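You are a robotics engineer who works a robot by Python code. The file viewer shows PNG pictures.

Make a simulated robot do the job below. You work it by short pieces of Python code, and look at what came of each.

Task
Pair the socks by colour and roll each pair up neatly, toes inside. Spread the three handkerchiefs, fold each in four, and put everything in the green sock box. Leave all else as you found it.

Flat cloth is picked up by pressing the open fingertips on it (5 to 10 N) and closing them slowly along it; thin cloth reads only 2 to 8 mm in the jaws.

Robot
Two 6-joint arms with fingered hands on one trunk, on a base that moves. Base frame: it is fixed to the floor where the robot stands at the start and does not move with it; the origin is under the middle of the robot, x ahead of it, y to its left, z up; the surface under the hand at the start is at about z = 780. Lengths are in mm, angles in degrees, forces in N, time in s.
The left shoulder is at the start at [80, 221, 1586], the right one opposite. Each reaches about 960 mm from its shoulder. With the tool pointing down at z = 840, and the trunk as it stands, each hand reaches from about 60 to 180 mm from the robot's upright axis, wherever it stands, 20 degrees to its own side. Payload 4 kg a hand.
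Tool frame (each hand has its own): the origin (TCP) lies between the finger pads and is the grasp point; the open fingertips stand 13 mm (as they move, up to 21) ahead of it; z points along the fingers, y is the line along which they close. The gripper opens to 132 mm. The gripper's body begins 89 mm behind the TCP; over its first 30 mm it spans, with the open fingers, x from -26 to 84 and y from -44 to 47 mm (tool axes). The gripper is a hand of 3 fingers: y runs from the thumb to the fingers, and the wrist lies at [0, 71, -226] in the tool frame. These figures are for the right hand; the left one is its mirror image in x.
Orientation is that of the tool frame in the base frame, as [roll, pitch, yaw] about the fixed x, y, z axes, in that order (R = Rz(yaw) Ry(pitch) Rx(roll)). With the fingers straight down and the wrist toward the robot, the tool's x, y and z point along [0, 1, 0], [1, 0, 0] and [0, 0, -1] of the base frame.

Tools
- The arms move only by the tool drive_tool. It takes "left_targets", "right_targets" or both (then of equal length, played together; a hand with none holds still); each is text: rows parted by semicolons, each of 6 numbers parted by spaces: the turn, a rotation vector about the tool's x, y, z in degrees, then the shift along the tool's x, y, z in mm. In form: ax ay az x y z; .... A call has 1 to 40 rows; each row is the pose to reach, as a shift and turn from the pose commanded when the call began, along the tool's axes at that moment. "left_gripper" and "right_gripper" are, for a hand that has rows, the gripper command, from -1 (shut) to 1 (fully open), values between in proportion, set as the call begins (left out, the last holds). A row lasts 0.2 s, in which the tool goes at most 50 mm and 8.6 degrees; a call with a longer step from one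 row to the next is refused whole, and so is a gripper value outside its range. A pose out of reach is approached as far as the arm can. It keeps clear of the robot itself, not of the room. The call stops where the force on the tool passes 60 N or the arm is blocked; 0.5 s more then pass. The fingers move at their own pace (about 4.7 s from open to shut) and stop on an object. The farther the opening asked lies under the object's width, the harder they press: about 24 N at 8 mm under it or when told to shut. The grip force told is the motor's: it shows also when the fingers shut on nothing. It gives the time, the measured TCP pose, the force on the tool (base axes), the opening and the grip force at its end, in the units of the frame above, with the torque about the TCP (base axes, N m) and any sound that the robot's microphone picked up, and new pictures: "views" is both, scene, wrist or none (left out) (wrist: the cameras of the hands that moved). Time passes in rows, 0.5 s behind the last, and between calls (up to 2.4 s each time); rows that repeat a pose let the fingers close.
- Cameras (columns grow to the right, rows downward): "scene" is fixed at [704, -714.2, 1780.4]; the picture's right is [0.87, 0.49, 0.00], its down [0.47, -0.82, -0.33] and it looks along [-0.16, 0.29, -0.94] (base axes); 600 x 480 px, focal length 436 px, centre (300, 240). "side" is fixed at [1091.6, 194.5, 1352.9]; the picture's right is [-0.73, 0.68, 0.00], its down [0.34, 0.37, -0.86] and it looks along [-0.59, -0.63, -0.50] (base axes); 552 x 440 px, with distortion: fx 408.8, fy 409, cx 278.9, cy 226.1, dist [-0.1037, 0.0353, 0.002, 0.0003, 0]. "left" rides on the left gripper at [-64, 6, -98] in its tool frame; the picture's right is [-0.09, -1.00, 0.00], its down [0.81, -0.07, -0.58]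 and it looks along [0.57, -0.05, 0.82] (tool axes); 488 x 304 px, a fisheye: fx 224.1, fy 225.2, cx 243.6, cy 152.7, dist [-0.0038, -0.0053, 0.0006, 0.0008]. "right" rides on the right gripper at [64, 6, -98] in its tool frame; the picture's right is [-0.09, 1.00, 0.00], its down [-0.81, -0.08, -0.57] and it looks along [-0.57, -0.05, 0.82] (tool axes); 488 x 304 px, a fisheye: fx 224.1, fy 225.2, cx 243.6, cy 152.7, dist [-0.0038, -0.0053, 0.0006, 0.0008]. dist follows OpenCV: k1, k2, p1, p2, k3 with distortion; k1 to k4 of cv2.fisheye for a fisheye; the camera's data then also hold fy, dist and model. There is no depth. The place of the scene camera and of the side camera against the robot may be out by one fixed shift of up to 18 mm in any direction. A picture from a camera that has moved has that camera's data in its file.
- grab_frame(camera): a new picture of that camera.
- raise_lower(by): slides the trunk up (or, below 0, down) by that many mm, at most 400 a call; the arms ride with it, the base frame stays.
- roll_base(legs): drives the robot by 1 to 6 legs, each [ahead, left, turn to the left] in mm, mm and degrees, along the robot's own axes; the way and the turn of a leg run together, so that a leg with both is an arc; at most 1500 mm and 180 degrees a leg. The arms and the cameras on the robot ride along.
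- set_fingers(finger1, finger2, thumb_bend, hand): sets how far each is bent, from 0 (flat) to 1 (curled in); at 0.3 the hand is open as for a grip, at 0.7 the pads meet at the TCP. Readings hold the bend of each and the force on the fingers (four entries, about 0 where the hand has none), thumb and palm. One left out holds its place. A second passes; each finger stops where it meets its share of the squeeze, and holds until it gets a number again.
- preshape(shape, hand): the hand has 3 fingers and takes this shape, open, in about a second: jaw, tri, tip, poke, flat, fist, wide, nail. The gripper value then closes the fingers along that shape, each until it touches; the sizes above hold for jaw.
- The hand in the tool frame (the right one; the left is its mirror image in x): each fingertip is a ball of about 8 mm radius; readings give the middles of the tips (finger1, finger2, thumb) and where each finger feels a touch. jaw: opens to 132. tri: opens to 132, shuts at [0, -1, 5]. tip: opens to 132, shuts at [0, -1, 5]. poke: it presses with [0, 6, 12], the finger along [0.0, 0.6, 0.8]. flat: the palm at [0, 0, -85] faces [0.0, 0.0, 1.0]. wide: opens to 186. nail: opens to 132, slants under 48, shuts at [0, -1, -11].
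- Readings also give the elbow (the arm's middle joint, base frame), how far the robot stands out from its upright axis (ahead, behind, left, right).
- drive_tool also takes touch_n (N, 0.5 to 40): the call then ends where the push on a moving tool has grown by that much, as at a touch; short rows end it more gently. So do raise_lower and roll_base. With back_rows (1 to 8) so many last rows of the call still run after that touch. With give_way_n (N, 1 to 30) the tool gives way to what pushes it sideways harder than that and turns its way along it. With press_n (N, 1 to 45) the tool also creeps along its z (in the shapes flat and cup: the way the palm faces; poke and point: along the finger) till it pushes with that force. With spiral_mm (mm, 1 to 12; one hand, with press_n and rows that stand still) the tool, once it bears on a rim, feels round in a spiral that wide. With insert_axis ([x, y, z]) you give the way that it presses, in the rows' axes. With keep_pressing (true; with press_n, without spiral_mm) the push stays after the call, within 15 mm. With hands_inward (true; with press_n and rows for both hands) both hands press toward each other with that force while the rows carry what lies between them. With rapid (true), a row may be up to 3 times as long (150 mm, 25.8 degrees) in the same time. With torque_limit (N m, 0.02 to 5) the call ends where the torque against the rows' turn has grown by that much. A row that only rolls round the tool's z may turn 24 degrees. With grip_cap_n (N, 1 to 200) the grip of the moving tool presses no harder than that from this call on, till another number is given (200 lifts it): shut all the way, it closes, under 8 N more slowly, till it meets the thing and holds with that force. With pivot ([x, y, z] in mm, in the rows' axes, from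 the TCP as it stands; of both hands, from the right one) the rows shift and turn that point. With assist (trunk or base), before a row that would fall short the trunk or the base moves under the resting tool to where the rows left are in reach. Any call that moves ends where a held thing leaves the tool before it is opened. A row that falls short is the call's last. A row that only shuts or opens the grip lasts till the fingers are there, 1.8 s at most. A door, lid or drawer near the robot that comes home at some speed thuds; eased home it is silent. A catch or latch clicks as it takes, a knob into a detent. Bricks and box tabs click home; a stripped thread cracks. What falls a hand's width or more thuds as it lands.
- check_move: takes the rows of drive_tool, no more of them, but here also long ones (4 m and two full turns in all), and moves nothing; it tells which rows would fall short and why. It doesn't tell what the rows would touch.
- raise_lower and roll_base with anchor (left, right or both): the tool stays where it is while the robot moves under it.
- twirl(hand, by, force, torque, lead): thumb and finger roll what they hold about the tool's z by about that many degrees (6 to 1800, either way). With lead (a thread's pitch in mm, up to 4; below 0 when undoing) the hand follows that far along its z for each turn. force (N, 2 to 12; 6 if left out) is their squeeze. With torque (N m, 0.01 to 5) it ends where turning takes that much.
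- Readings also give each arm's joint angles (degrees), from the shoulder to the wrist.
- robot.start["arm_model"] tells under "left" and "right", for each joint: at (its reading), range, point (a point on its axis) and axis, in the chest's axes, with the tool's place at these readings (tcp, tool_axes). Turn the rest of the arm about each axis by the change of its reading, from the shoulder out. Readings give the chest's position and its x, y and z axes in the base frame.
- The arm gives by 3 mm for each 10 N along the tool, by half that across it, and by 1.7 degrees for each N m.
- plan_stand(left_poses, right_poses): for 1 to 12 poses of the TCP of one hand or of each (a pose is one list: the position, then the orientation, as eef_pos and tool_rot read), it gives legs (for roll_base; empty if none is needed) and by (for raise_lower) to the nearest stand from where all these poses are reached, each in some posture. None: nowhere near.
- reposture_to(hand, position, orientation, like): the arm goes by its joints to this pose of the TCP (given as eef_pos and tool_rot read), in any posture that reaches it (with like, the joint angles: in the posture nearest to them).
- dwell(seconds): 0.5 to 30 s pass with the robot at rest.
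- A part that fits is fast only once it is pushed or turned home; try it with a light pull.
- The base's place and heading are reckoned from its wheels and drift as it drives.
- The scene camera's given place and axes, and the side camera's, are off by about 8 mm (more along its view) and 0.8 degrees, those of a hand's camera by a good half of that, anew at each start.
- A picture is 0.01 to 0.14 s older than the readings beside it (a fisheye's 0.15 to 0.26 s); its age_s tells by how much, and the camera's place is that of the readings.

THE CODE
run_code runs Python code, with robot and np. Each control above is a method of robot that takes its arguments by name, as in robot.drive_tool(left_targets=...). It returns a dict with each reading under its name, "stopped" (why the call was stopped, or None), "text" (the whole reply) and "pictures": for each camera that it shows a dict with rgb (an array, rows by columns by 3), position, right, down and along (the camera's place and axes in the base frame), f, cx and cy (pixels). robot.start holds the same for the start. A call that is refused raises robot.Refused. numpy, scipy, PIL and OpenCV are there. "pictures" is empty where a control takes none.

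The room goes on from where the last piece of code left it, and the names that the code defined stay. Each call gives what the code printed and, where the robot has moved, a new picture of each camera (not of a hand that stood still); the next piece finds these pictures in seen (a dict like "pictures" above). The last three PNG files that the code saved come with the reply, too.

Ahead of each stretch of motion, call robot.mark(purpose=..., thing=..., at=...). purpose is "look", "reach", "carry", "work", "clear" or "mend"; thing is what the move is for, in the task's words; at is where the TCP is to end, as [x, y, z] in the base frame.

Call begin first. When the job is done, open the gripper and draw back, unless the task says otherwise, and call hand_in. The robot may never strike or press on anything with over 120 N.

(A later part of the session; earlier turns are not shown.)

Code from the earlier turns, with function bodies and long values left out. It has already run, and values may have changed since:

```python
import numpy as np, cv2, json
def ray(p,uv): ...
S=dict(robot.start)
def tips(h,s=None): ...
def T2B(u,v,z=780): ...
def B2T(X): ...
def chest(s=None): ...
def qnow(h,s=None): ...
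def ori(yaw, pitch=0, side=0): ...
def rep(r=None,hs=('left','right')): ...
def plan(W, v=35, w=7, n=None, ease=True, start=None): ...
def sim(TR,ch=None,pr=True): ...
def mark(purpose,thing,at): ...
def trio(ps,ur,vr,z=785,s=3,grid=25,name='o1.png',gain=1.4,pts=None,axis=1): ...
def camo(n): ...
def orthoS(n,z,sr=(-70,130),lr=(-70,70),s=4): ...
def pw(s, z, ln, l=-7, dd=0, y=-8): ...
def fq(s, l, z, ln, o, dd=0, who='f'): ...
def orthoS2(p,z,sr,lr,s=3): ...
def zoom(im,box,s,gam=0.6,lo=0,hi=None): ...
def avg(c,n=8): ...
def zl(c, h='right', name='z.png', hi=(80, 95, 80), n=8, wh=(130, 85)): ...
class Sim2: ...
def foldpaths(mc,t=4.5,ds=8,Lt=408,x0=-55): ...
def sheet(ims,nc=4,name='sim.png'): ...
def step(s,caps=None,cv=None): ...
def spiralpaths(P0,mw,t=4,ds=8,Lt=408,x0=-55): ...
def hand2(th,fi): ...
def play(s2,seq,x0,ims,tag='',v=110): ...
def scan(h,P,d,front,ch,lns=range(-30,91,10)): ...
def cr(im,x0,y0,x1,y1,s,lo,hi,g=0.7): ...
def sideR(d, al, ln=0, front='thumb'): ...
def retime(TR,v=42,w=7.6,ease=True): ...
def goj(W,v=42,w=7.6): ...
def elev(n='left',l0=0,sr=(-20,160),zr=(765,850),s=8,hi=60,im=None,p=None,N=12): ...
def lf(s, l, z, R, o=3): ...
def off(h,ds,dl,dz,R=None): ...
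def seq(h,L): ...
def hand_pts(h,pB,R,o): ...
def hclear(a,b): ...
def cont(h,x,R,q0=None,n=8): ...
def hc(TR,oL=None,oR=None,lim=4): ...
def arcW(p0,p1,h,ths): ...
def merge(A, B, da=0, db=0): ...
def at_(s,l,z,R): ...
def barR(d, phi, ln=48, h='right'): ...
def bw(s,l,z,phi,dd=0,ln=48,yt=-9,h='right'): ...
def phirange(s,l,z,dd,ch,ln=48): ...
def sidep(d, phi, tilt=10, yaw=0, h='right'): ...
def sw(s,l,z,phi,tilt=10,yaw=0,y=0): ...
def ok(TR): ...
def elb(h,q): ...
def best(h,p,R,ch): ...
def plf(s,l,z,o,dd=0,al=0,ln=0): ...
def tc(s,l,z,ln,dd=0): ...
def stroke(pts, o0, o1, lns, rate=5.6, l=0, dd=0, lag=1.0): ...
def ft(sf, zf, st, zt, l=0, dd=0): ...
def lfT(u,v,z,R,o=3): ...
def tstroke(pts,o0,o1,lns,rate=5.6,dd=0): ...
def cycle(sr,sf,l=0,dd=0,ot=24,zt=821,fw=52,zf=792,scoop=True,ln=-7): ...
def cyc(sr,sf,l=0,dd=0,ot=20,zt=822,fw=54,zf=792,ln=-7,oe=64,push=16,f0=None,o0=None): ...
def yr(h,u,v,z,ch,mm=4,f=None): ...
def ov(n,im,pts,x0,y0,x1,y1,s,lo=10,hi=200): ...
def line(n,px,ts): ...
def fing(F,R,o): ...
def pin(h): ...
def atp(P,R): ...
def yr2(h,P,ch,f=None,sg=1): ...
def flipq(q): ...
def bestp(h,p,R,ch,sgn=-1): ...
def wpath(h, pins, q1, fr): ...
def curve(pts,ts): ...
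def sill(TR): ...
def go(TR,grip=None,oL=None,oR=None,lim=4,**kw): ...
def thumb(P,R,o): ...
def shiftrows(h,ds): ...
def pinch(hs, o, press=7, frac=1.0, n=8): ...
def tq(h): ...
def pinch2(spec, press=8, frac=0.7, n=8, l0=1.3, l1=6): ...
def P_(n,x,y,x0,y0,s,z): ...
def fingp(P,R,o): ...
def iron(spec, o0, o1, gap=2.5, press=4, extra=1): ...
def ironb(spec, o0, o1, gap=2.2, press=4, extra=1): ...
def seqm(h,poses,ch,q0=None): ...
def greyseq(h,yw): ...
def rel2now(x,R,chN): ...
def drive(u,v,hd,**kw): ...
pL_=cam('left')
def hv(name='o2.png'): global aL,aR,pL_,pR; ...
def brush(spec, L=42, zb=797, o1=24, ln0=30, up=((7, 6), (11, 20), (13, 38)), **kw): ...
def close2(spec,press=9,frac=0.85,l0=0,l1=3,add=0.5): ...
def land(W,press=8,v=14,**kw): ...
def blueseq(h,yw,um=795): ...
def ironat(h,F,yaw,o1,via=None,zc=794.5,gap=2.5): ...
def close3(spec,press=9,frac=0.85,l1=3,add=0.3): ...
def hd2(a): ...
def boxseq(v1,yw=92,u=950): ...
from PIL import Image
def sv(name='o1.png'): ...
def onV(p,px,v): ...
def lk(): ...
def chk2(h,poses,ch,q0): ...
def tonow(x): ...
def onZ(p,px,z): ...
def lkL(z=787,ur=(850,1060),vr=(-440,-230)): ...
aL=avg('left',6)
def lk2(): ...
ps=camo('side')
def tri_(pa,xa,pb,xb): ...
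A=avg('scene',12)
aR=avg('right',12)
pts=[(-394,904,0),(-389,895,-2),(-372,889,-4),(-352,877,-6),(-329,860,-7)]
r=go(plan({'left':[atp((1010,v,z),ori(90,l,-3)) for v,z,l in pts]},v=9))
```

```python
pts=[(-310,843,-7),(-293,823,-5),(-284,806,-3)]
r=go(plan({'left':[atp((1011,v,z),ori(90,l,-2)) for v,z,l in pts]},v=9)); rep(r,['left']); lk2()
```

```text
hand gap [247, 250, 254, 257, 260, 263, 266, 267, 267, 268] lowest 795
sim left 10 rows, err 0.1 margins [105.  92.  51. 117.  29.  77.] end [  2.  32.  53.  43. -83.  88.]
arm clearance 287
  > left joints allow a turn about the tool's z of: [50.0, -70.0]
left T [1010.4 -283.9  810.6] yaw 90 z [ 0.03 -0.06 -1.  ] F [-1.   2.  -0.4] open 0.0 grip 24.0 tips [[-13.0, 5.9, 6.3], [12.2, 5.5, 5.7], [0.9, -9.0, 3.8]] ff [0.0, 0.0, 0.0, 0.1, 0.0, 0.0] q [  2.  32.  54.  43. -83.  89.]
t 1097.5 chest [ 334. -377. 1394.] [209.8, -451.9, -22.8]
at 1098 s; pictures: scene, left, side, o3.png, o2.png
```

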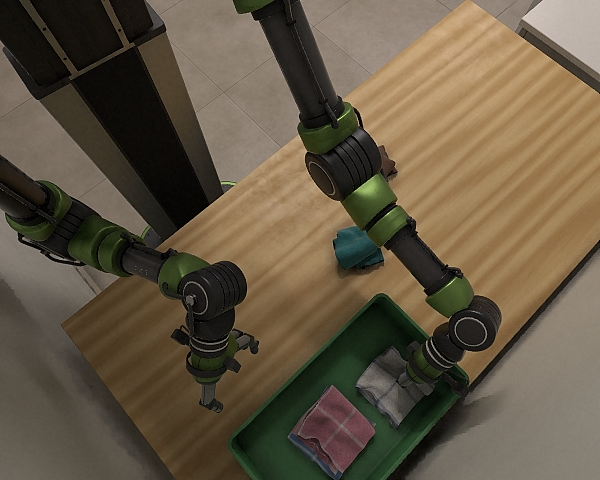

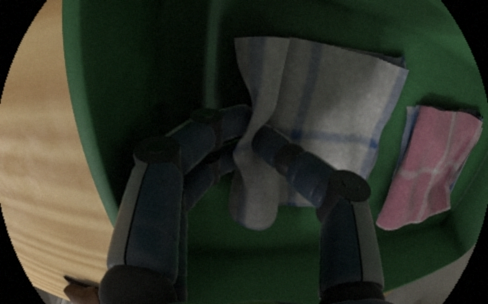

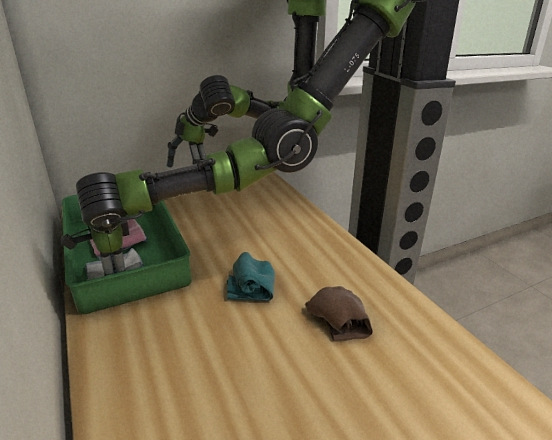

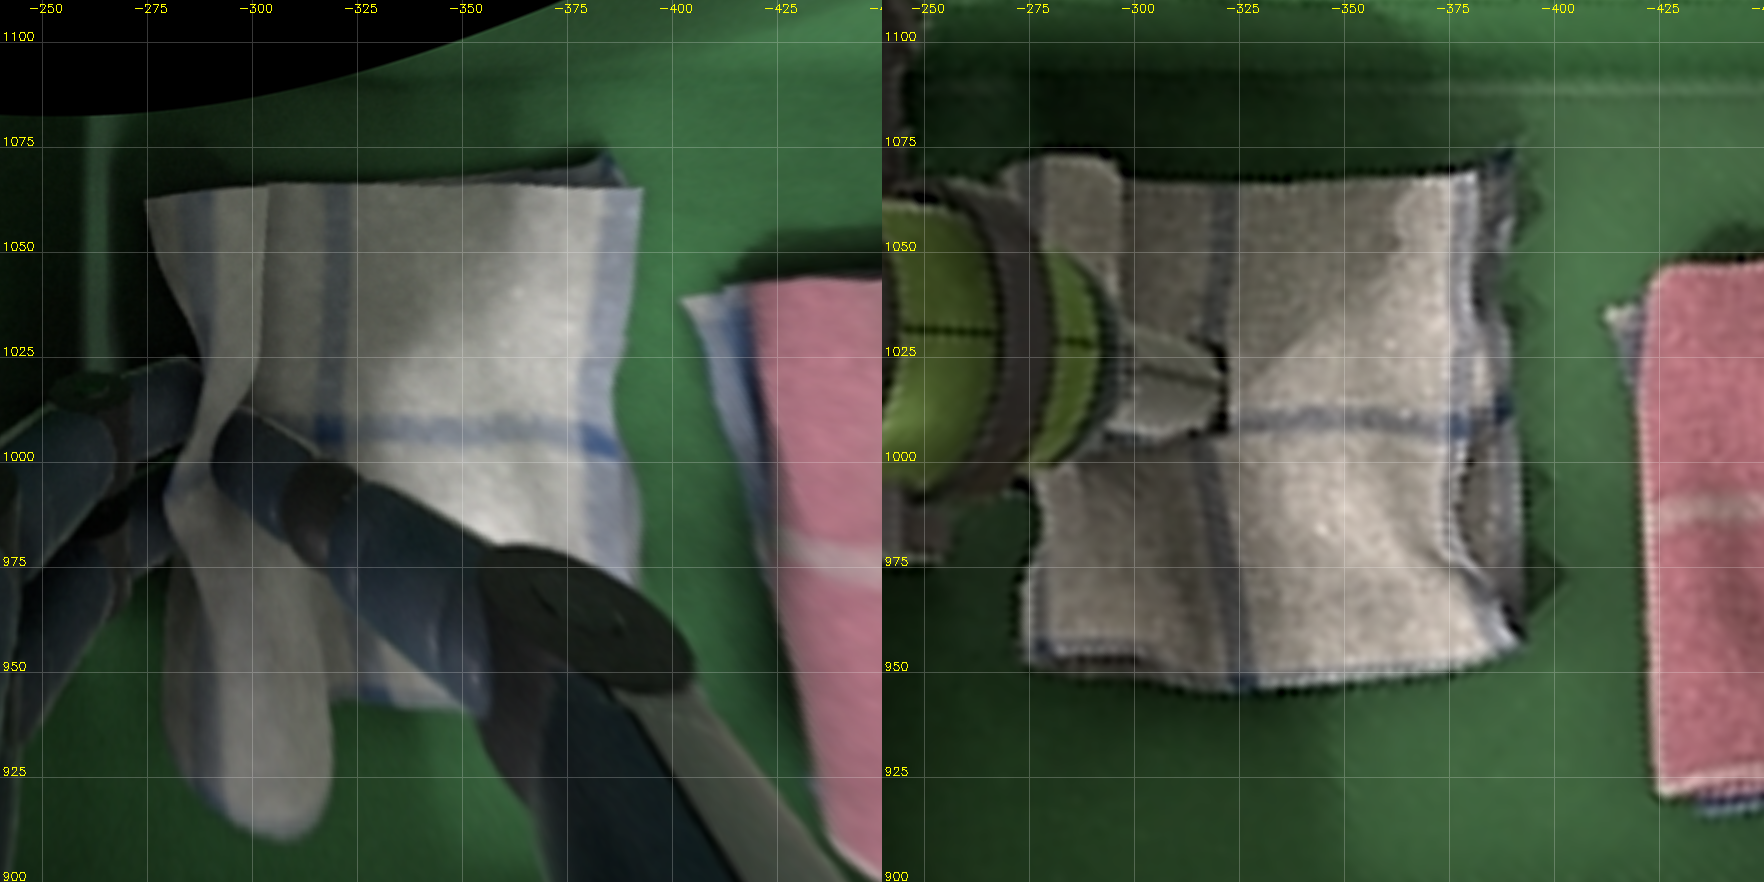

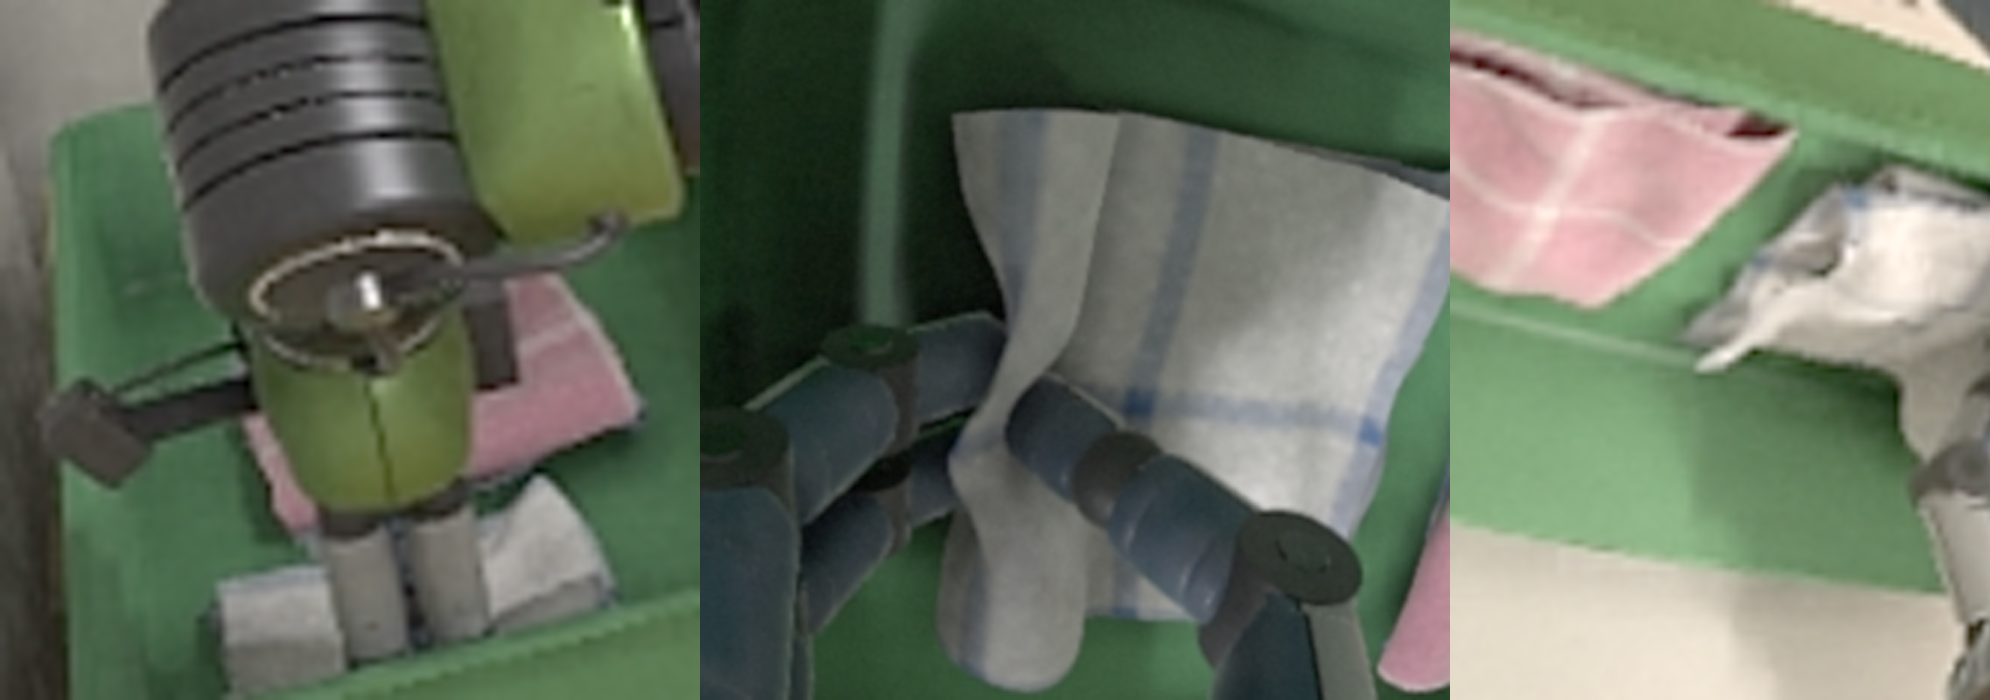

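```python
T0=B2T(tips('left')[2]); print(T0)
TR={'left':[(T2B(*thumb(T0+np.array([0,dv,dz]),ori(90,ln,-2),o)[0]),ori(90,ln,-2)) for o,dv,dz,ln in ((0,0,-1,0),(5,0,-3,4),(11,0,-4,7),(17,0,-5,10),(18,0,-5,11),(18,0,-2,11),(18,-1,8,11),(18,-4,24,10),(18,-8,42,8),(18,-10,50,7))]}
pts=[hand_pts('left',p,R,18) for p,R in TR['left']]
print([round(max([B2T(x)[1]+r_ for x,r_ in zip(*hp) if x[2]-r_<856]+[-999])) for hp in pts])
mark('clear','grey handkerchief',(1010,-287,862))
r=go(TR,grip={'left':18}); rep(r,['left']); lk2()
```

```text
[1009.62451403 -293.12989224  807.29772398]
[-222, -223, -223, -223, -223, -223, -230, -239, -253, -259]
hand gap [262, 258, 256, 253, 252, 252, 252, 253, 256, 257] lowest 793
sim left 10 rows, err 0.2 margins [104.  91.  52. 124.  25.  73.] end [ -2.  32.  65.  32. -90.  99.]
arm clearance 274
  > left joints allow a turn about the tool's z of: [80.0, -70.0]
left T [1010.2 -286.9  863.8] yaw 90 z [ 0.04  0.13 -0.99] F [-0.8  2.  -0.6] open 17.2 grip 0.1 tips [[-11.6, 17.0, 4.9], [11.9, 17.2, 5.4], [0.2, -18.2, 3.9]] ff [0.1, 0.0, 0.1, 0.1, 0.0, 0.0] q [ -2.  31.  66.  32. -90.  99.]
t 1100.5 chest [ 334. -377. 1394.] [209.8, -451.9, -22.8]
at 1100 s; pictures: scene, left, side, o3.png, o2.png
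```

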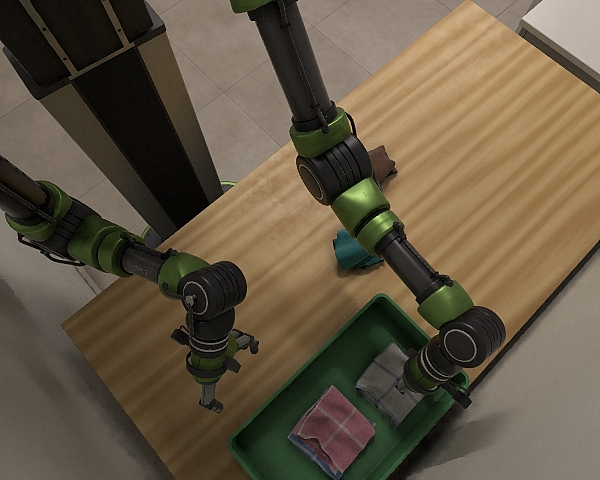

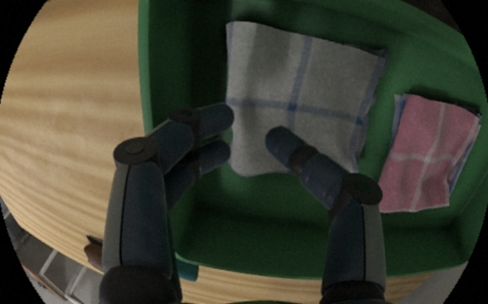

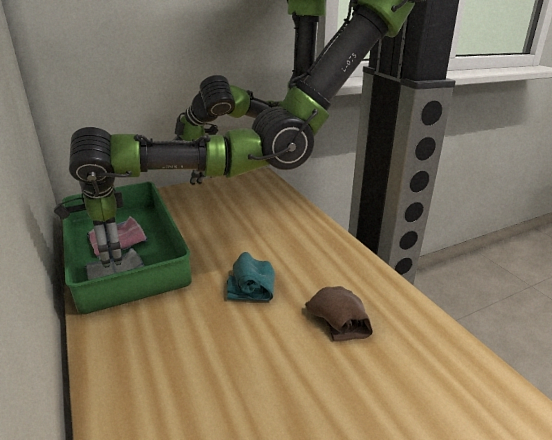

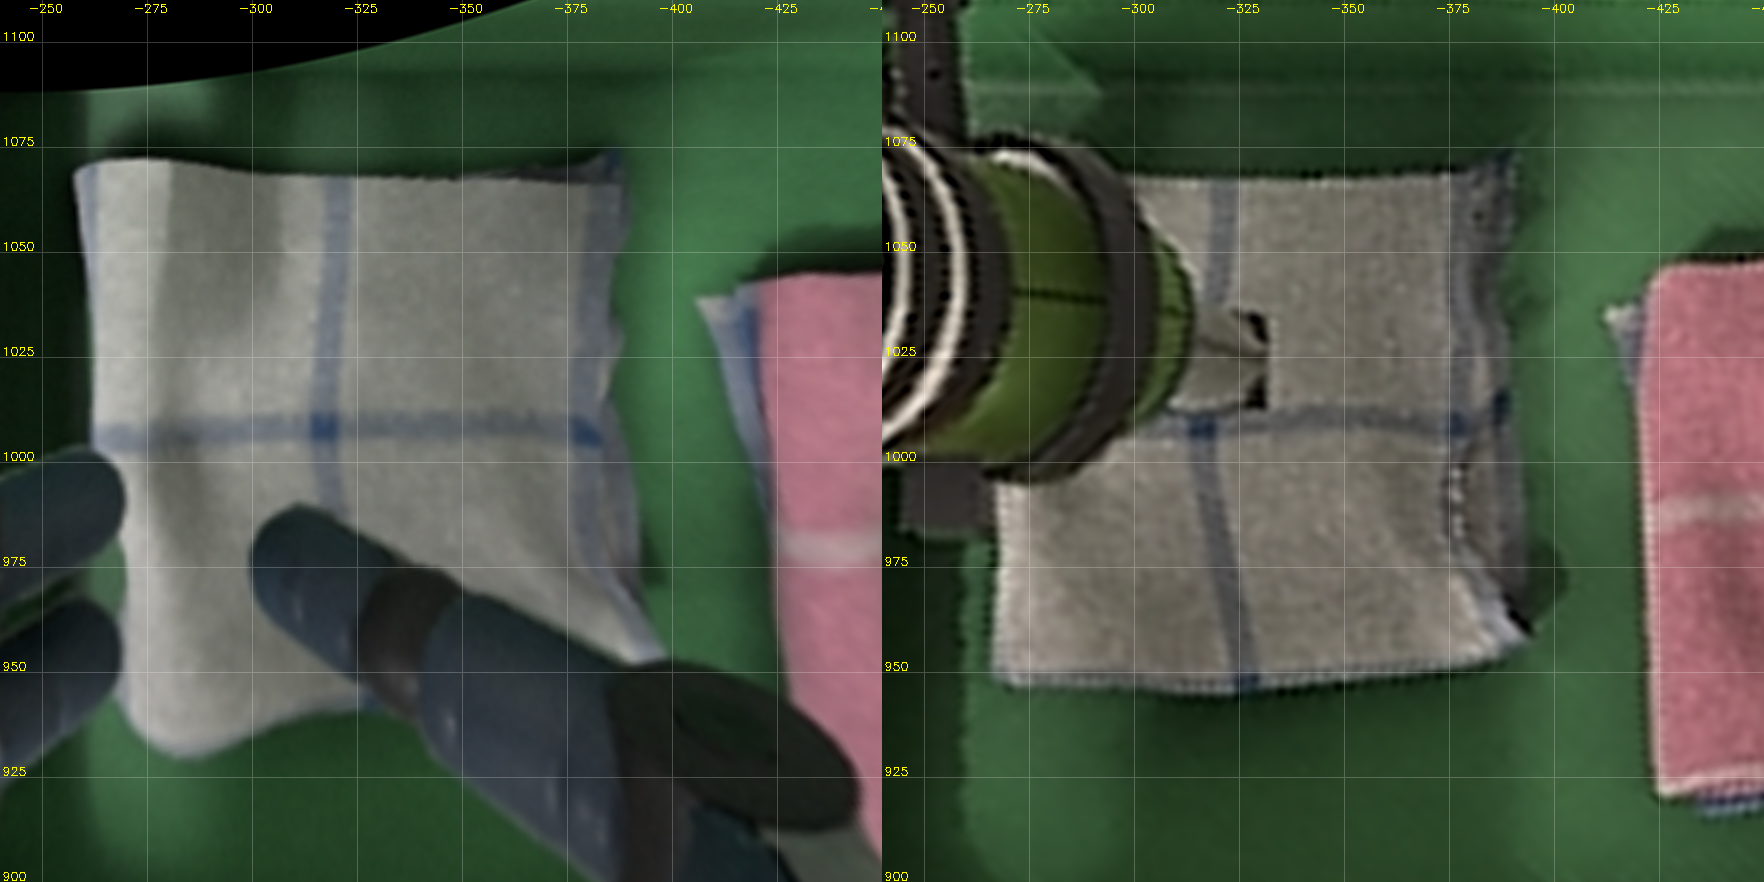

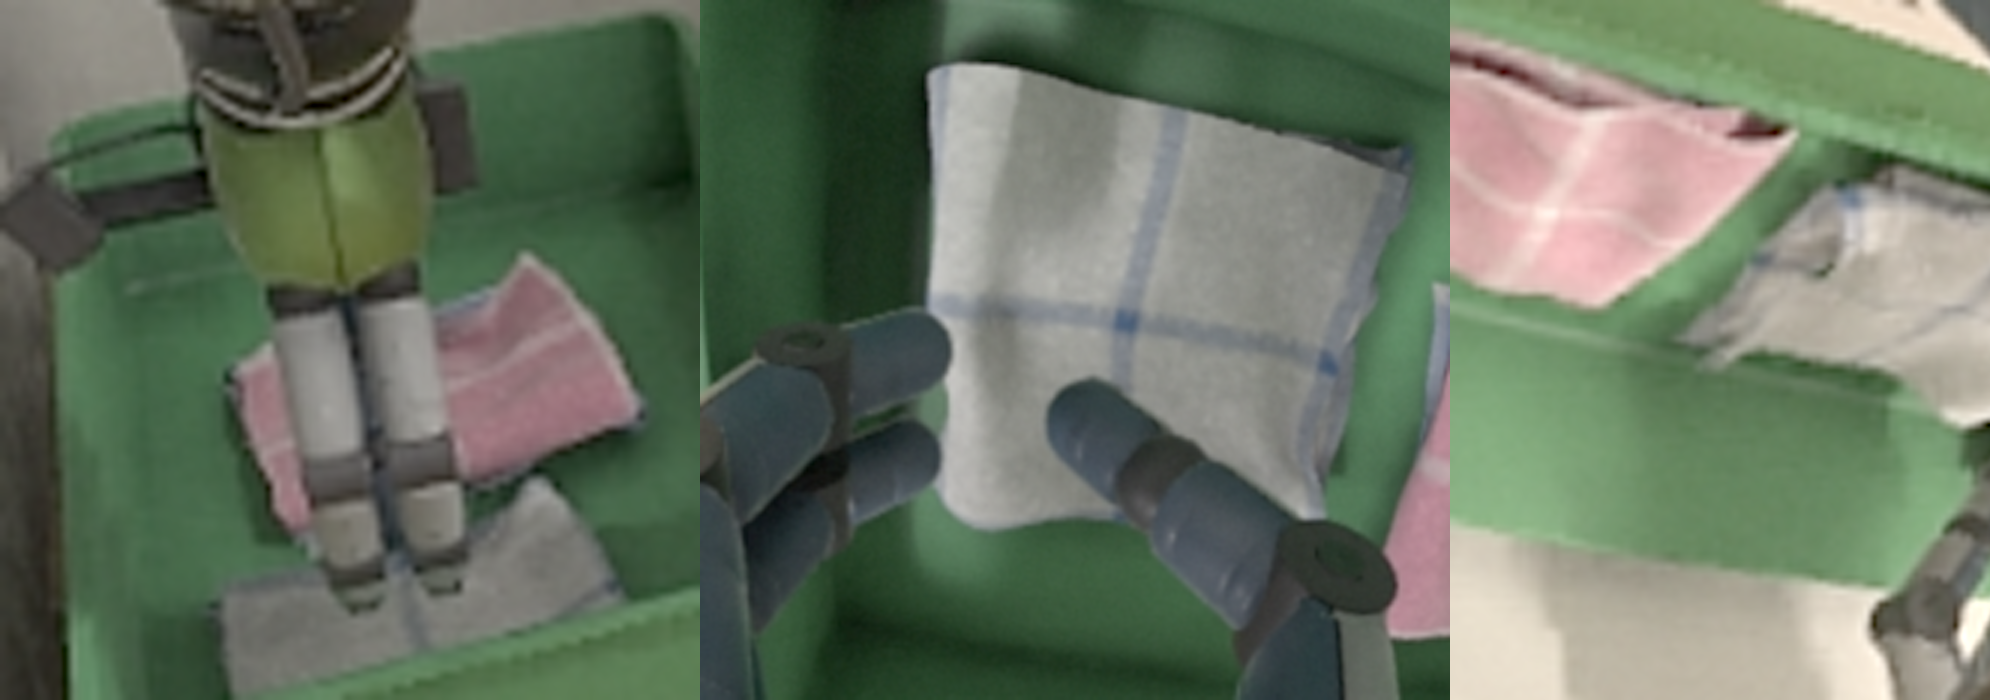

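```python
B=avg('side',30); A=avg('scene',20)
Image.fromarray(cr(B,210,235,390,355,10,0,200,0.6)).save('o1.png')
trio([dict(camo('scene'),rgb=A)],(560,840),(-280,90),z=810,s=3.5,grid=25,name='o3.png',gain=2.2)
```

```text
at 1100 s; pictures: o1.png, o3.png
```

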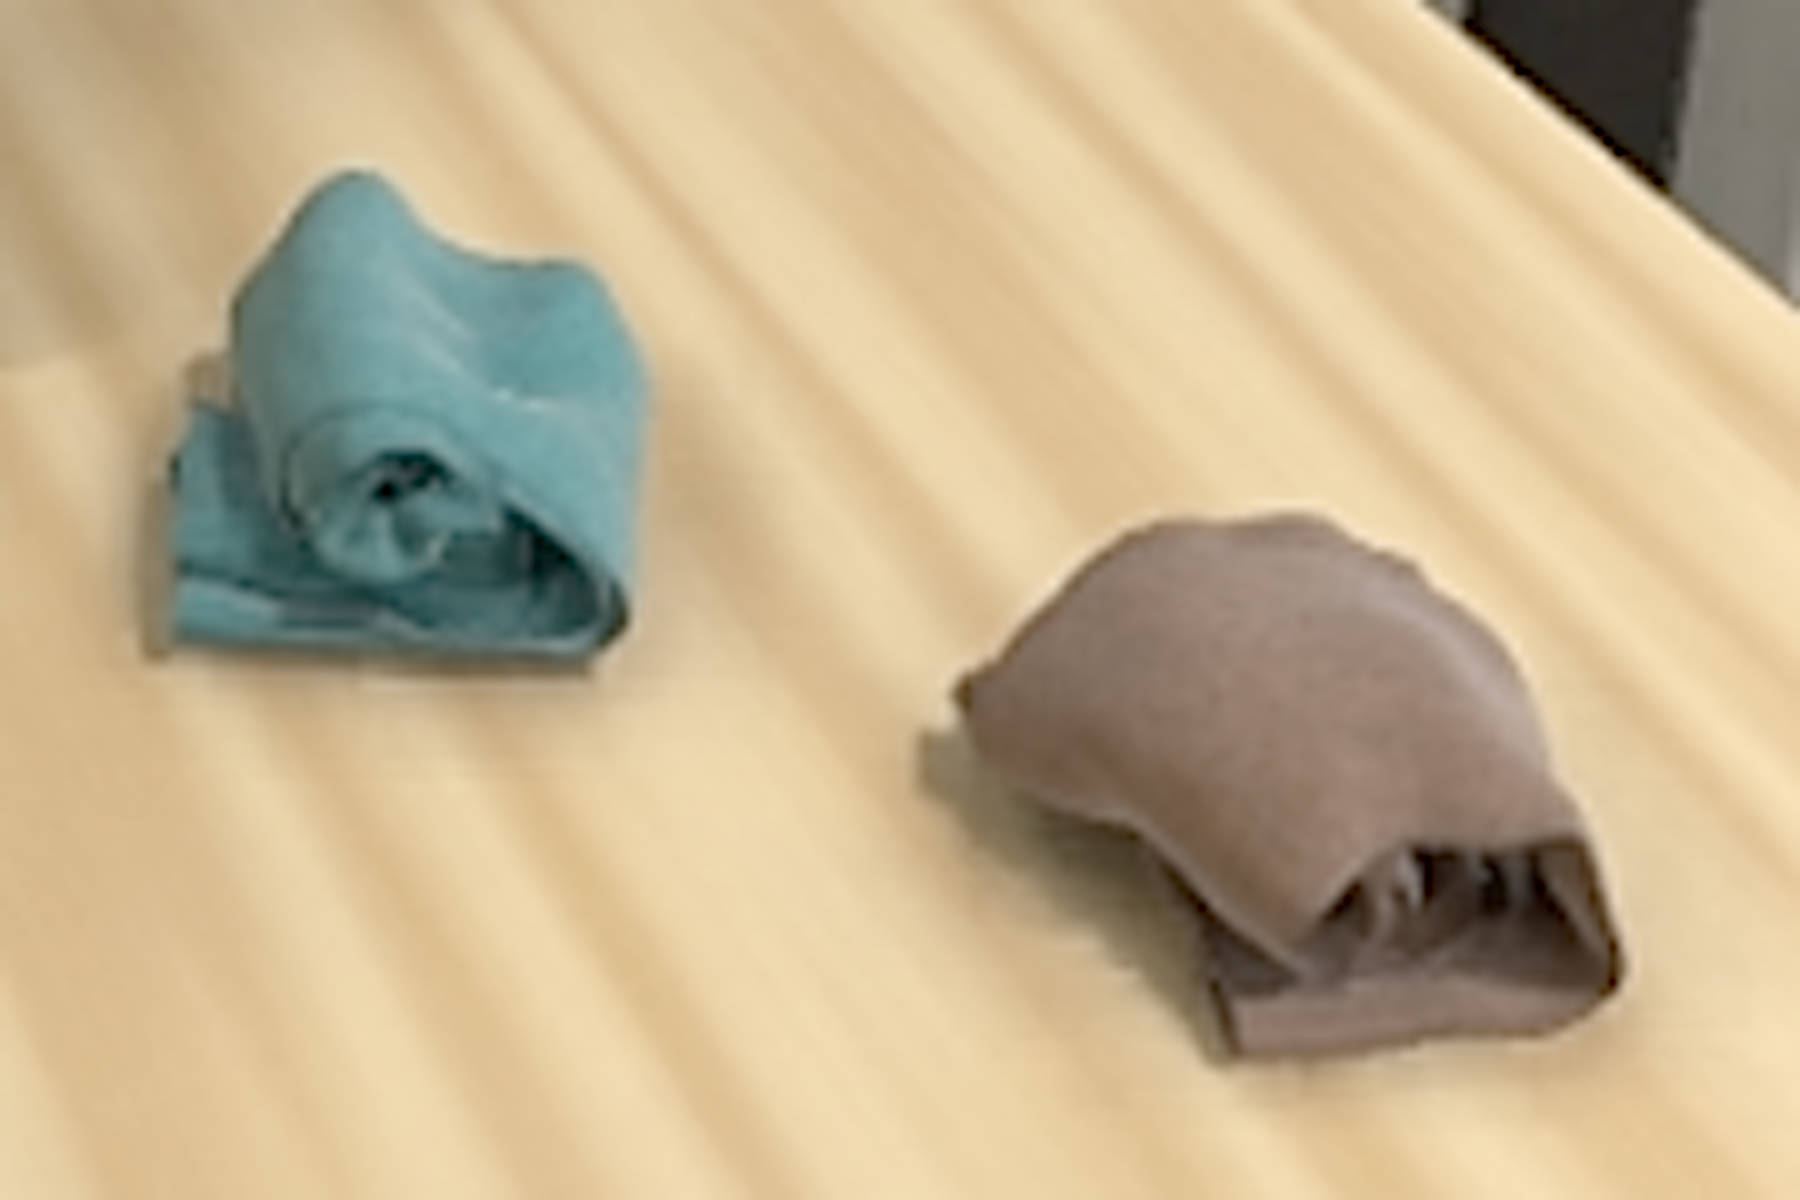

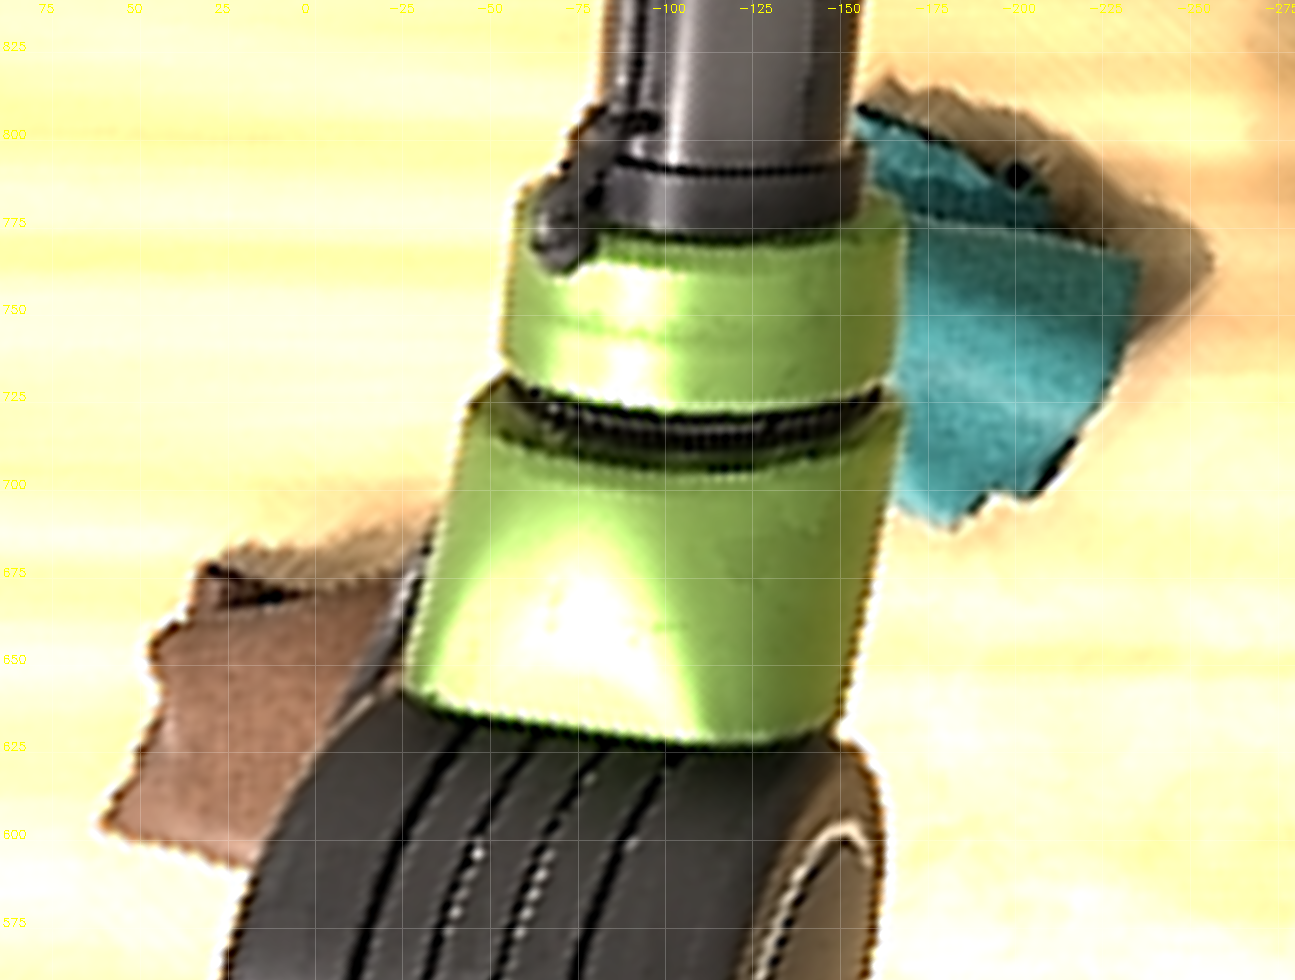

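```python
sv()
```

```text
at 1100 s; pictures: o1.png
```

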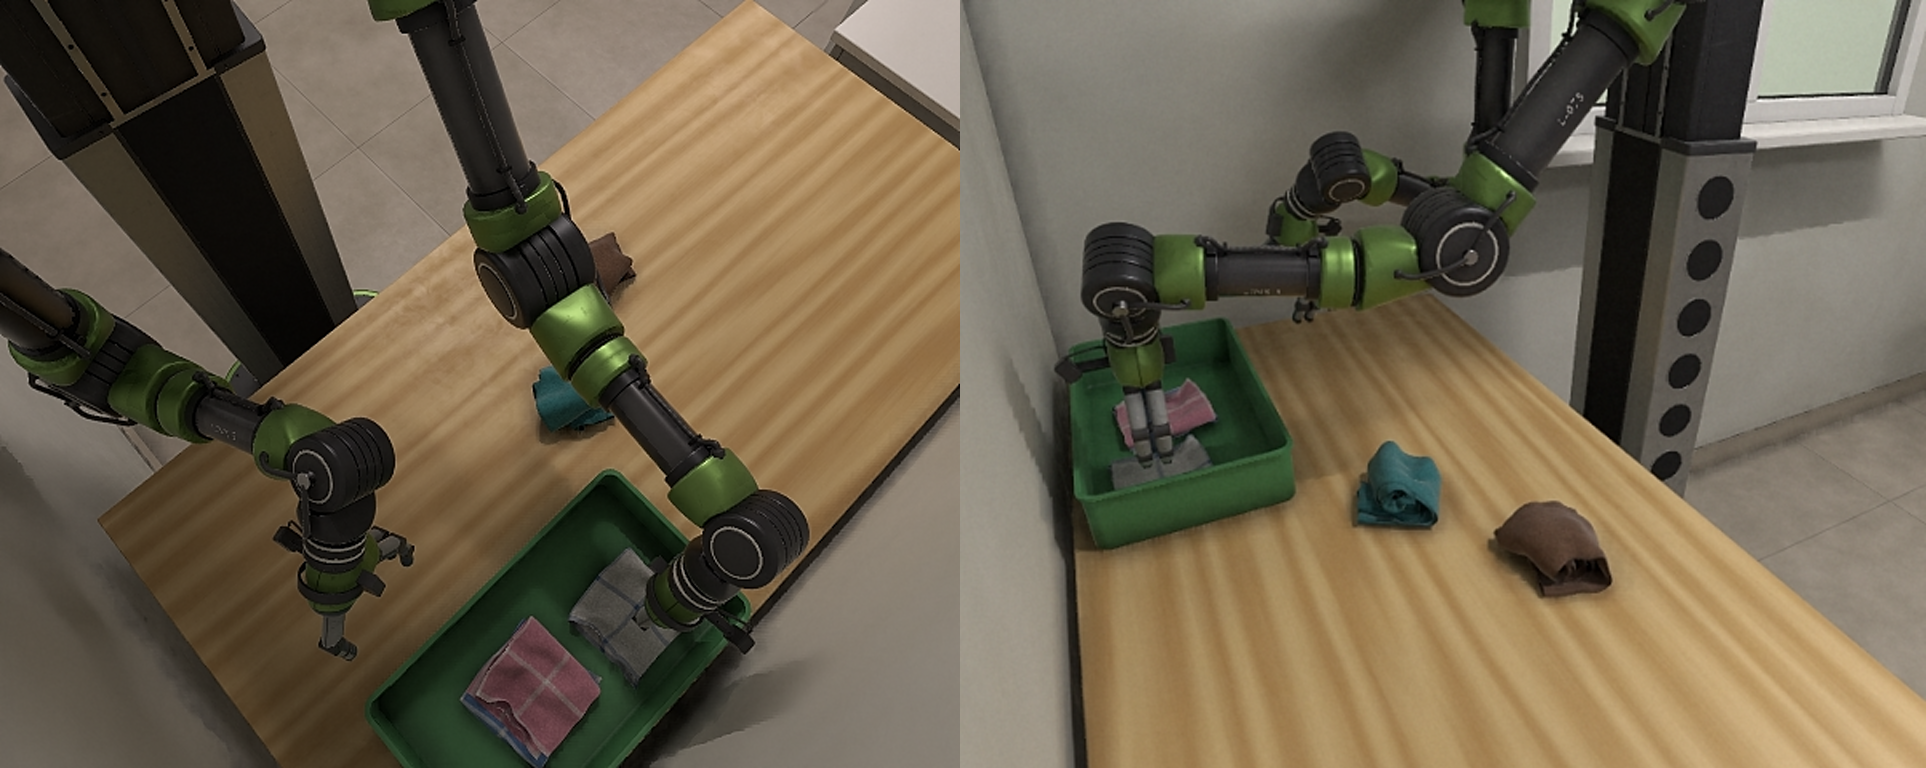

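```python
B=avg('side',8)
Image.fromarray(cr(B,205,235,395,360,9,0,200,0.8)).save('o1.png')
rep()
```

```text
left T [1010.2 -286.9  863.8] yaw 90 z [ 0.04  0.13 -0.99] F [-0.8  2.  -0.6] open 17.2 grip 0.1 tips [[-11.6, 17.0, 4.9], [11.9, 17.2, 5.4], [0.2, -18.2, 3.9]] ff [0.1, 0.0, 0.1, 0.1, 0.0, 0.0] q [ -2.  31.  66.  32. -90.  99.]
right T [ 782.4 -554.3  912.1] yaw 112 z [ 0.27 -0.03 -0.96] F [0.5 1.3 0.1] open 100.0 grip 0.1 tips [[11.7, 57.2, 4.7], [-12.5, 58.1, 5.9], [-0.3, -57.9, 4.7]] ff [0.1, 0.0, 0.0, 0.1, 0.1, 0.1] q [-28.  -6. 119. -48. -95. -99.]
t 1100.5 chest [ 334. -377. 1394.] [209.8, -451.9, -22.8]
at 1100 s; pictures: o1.png
```

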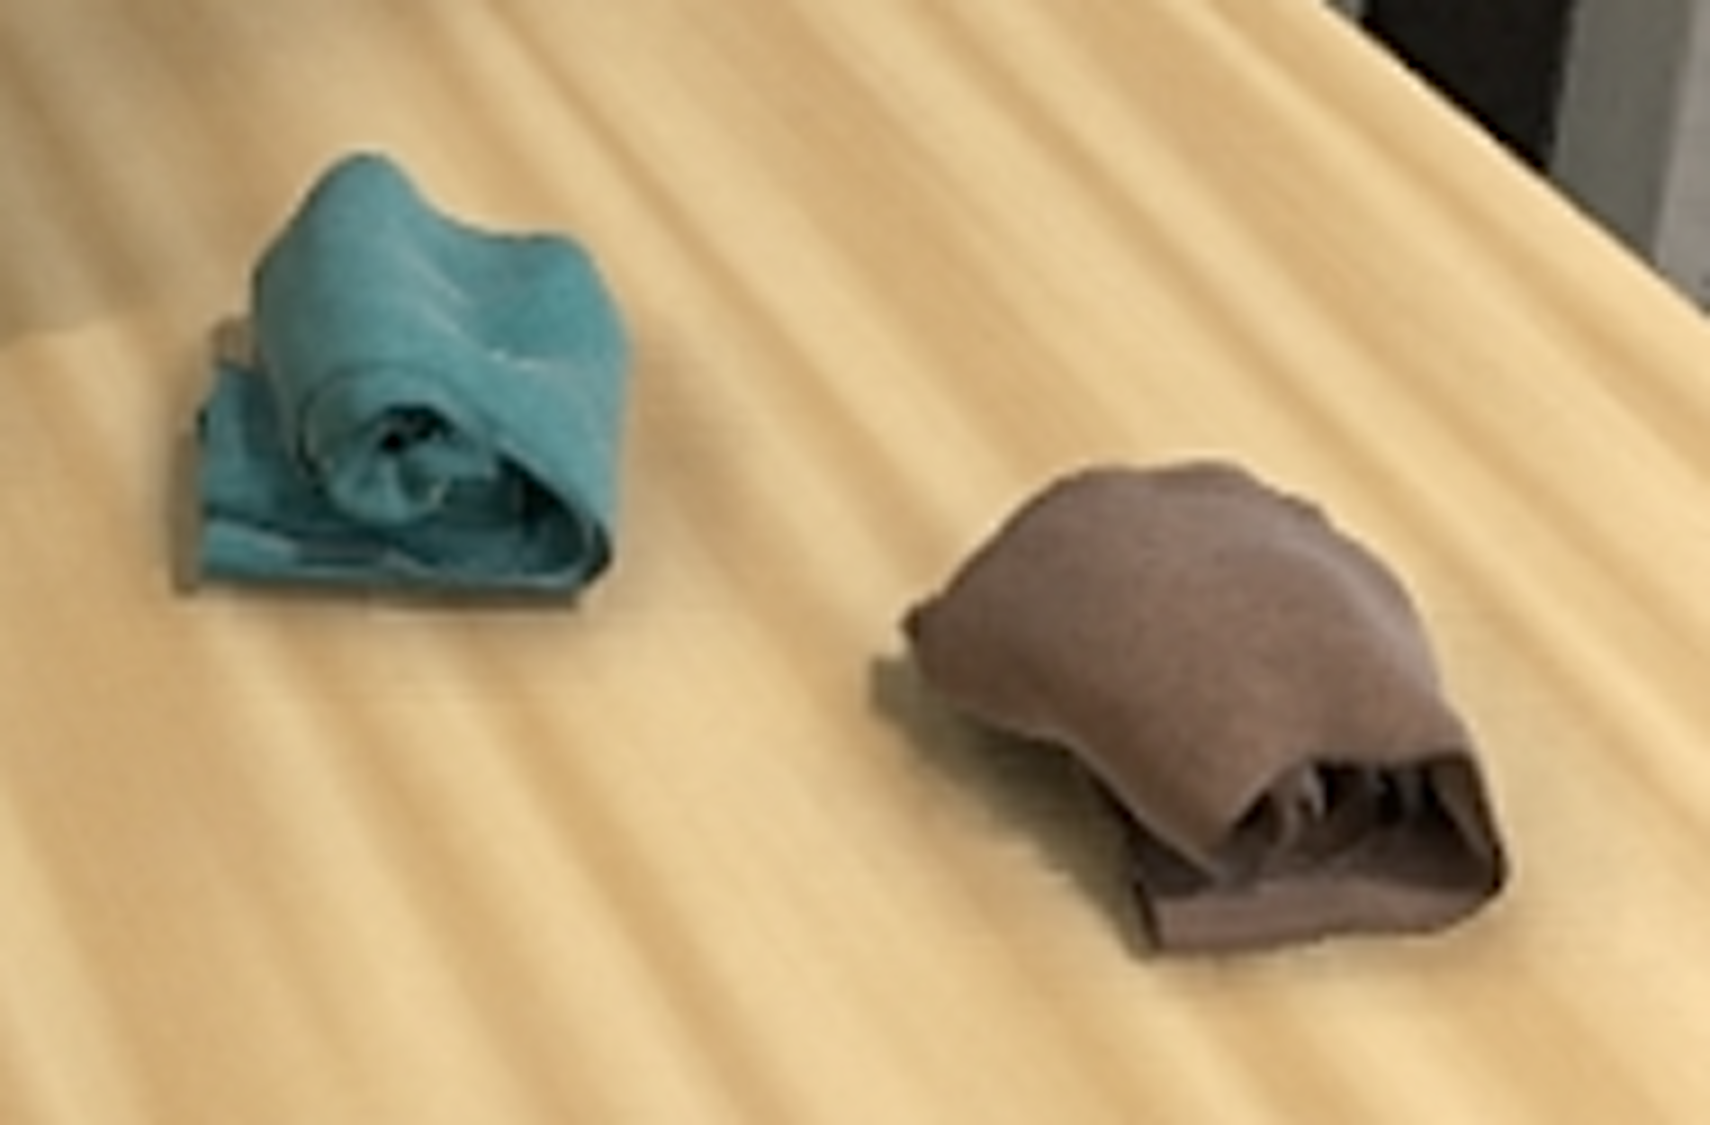

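```python
W={'left':[((1000,-275,900),ori(93,4,-2)),((900,-190,945),ori(115,-4,0)),((720,-40,945),ori(155,-4,0)),((640,5,920),ori(169,0,0))]}
TR=plan(W,v=42,w=7.5)
sim(TR); hc(TR,130,100); print(ok(TR))
print(chk2('left',[((638,0,795),ori(169,0,0)),((638,0,795),ori(169,-8,0)),((638,0,795),ori(169,8,0)),((638,0,920),ori(169,0,0))],chest(),qnow('left')))
print([ (k,v) for k,v in S.items() if 'stands' in k])
```

```text
sim left 15 rows, err 0.0 margins [ 48.  45.  10. 123.  16.  42.] end [ 59. -21. 137.  35. -95. 126.]
arm clearance 282
hand gap [246, 250, 253, 254, 259, 268, 281, 292, 307, 324, 341, 359, 375, 388, 396] lowest 860
True
[(0, 21, [15, 119, -357]), (0, 22, [25, 102, -353]), (0, 21, [13, 139, -362]), (0, 2, [25, 135, -363])]
[('stands out', [750.0, 290.0, 300.0, 320.0])]
at 1100 s; pictures: scene, side
```

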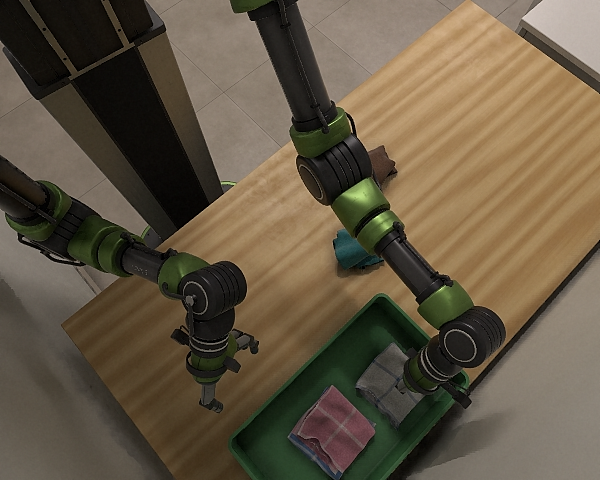

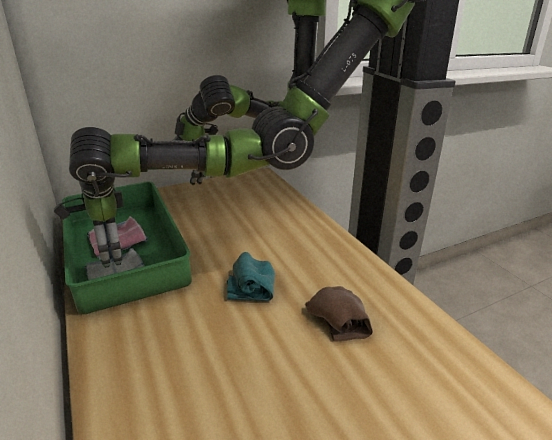

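```python
mark('reach','brown sock roll',(640,5,900))
W={'left':[((1000,-275,900),ori(93,4,-2)),((900,-190,940),ori(115,-4,0)),((720,-40,935),ori(155,-4,0)),((640,5,900),ori(169,0,0))]}
TR=plan(W,v=38,w=7)
r=go(TR,grip={'left':130},oL=130); rep(r,['left'])
hv()
trio([dict(pL_,rgb=aL),dict(camo('scene'),rgb=avg('scene')),dict(camo('side'),rgb=avg('side'))],(540,740),(-100,100),z=800,s=3.2,grid=25,name='o1.png',gain=1.6)
```

```text
hand gap [246, 249, 253, 253, 257, 265, 276, 288, 300, 315, 331, 348, 363, 377, 390, 396] lowest 859
sim left 16 rows, err 0.0 margins [ 48.  44.  12. 122.  17.  43.] end [ 59. -22. 134.  35. -92. 124.]
arm clearance 282
  > left joints allow a turn about the tool's z of: [30.0, -20.0]
left T [639.4   4.7 901.7] yaw 169 z [-0. -0. -1.] F [-0.4  1.7 -0.5] open 131.3 grip 0.1 tips [[-12.0, 72.9, 4.4], [12.2, 72.6, 4.8], [0.4, -74.4, 4.1]] ff [0.0, 0.0, 0.0, 0.1, 0.0, 0.0] q [ 60. -21. 134.  36. -93. 124.]
t 1104.1 chest [ 332. -376. 1394.] [209.8, -451.9, -22.8]
at 1104 s; pictures: scene, left, side, o2.png, o1.png
```

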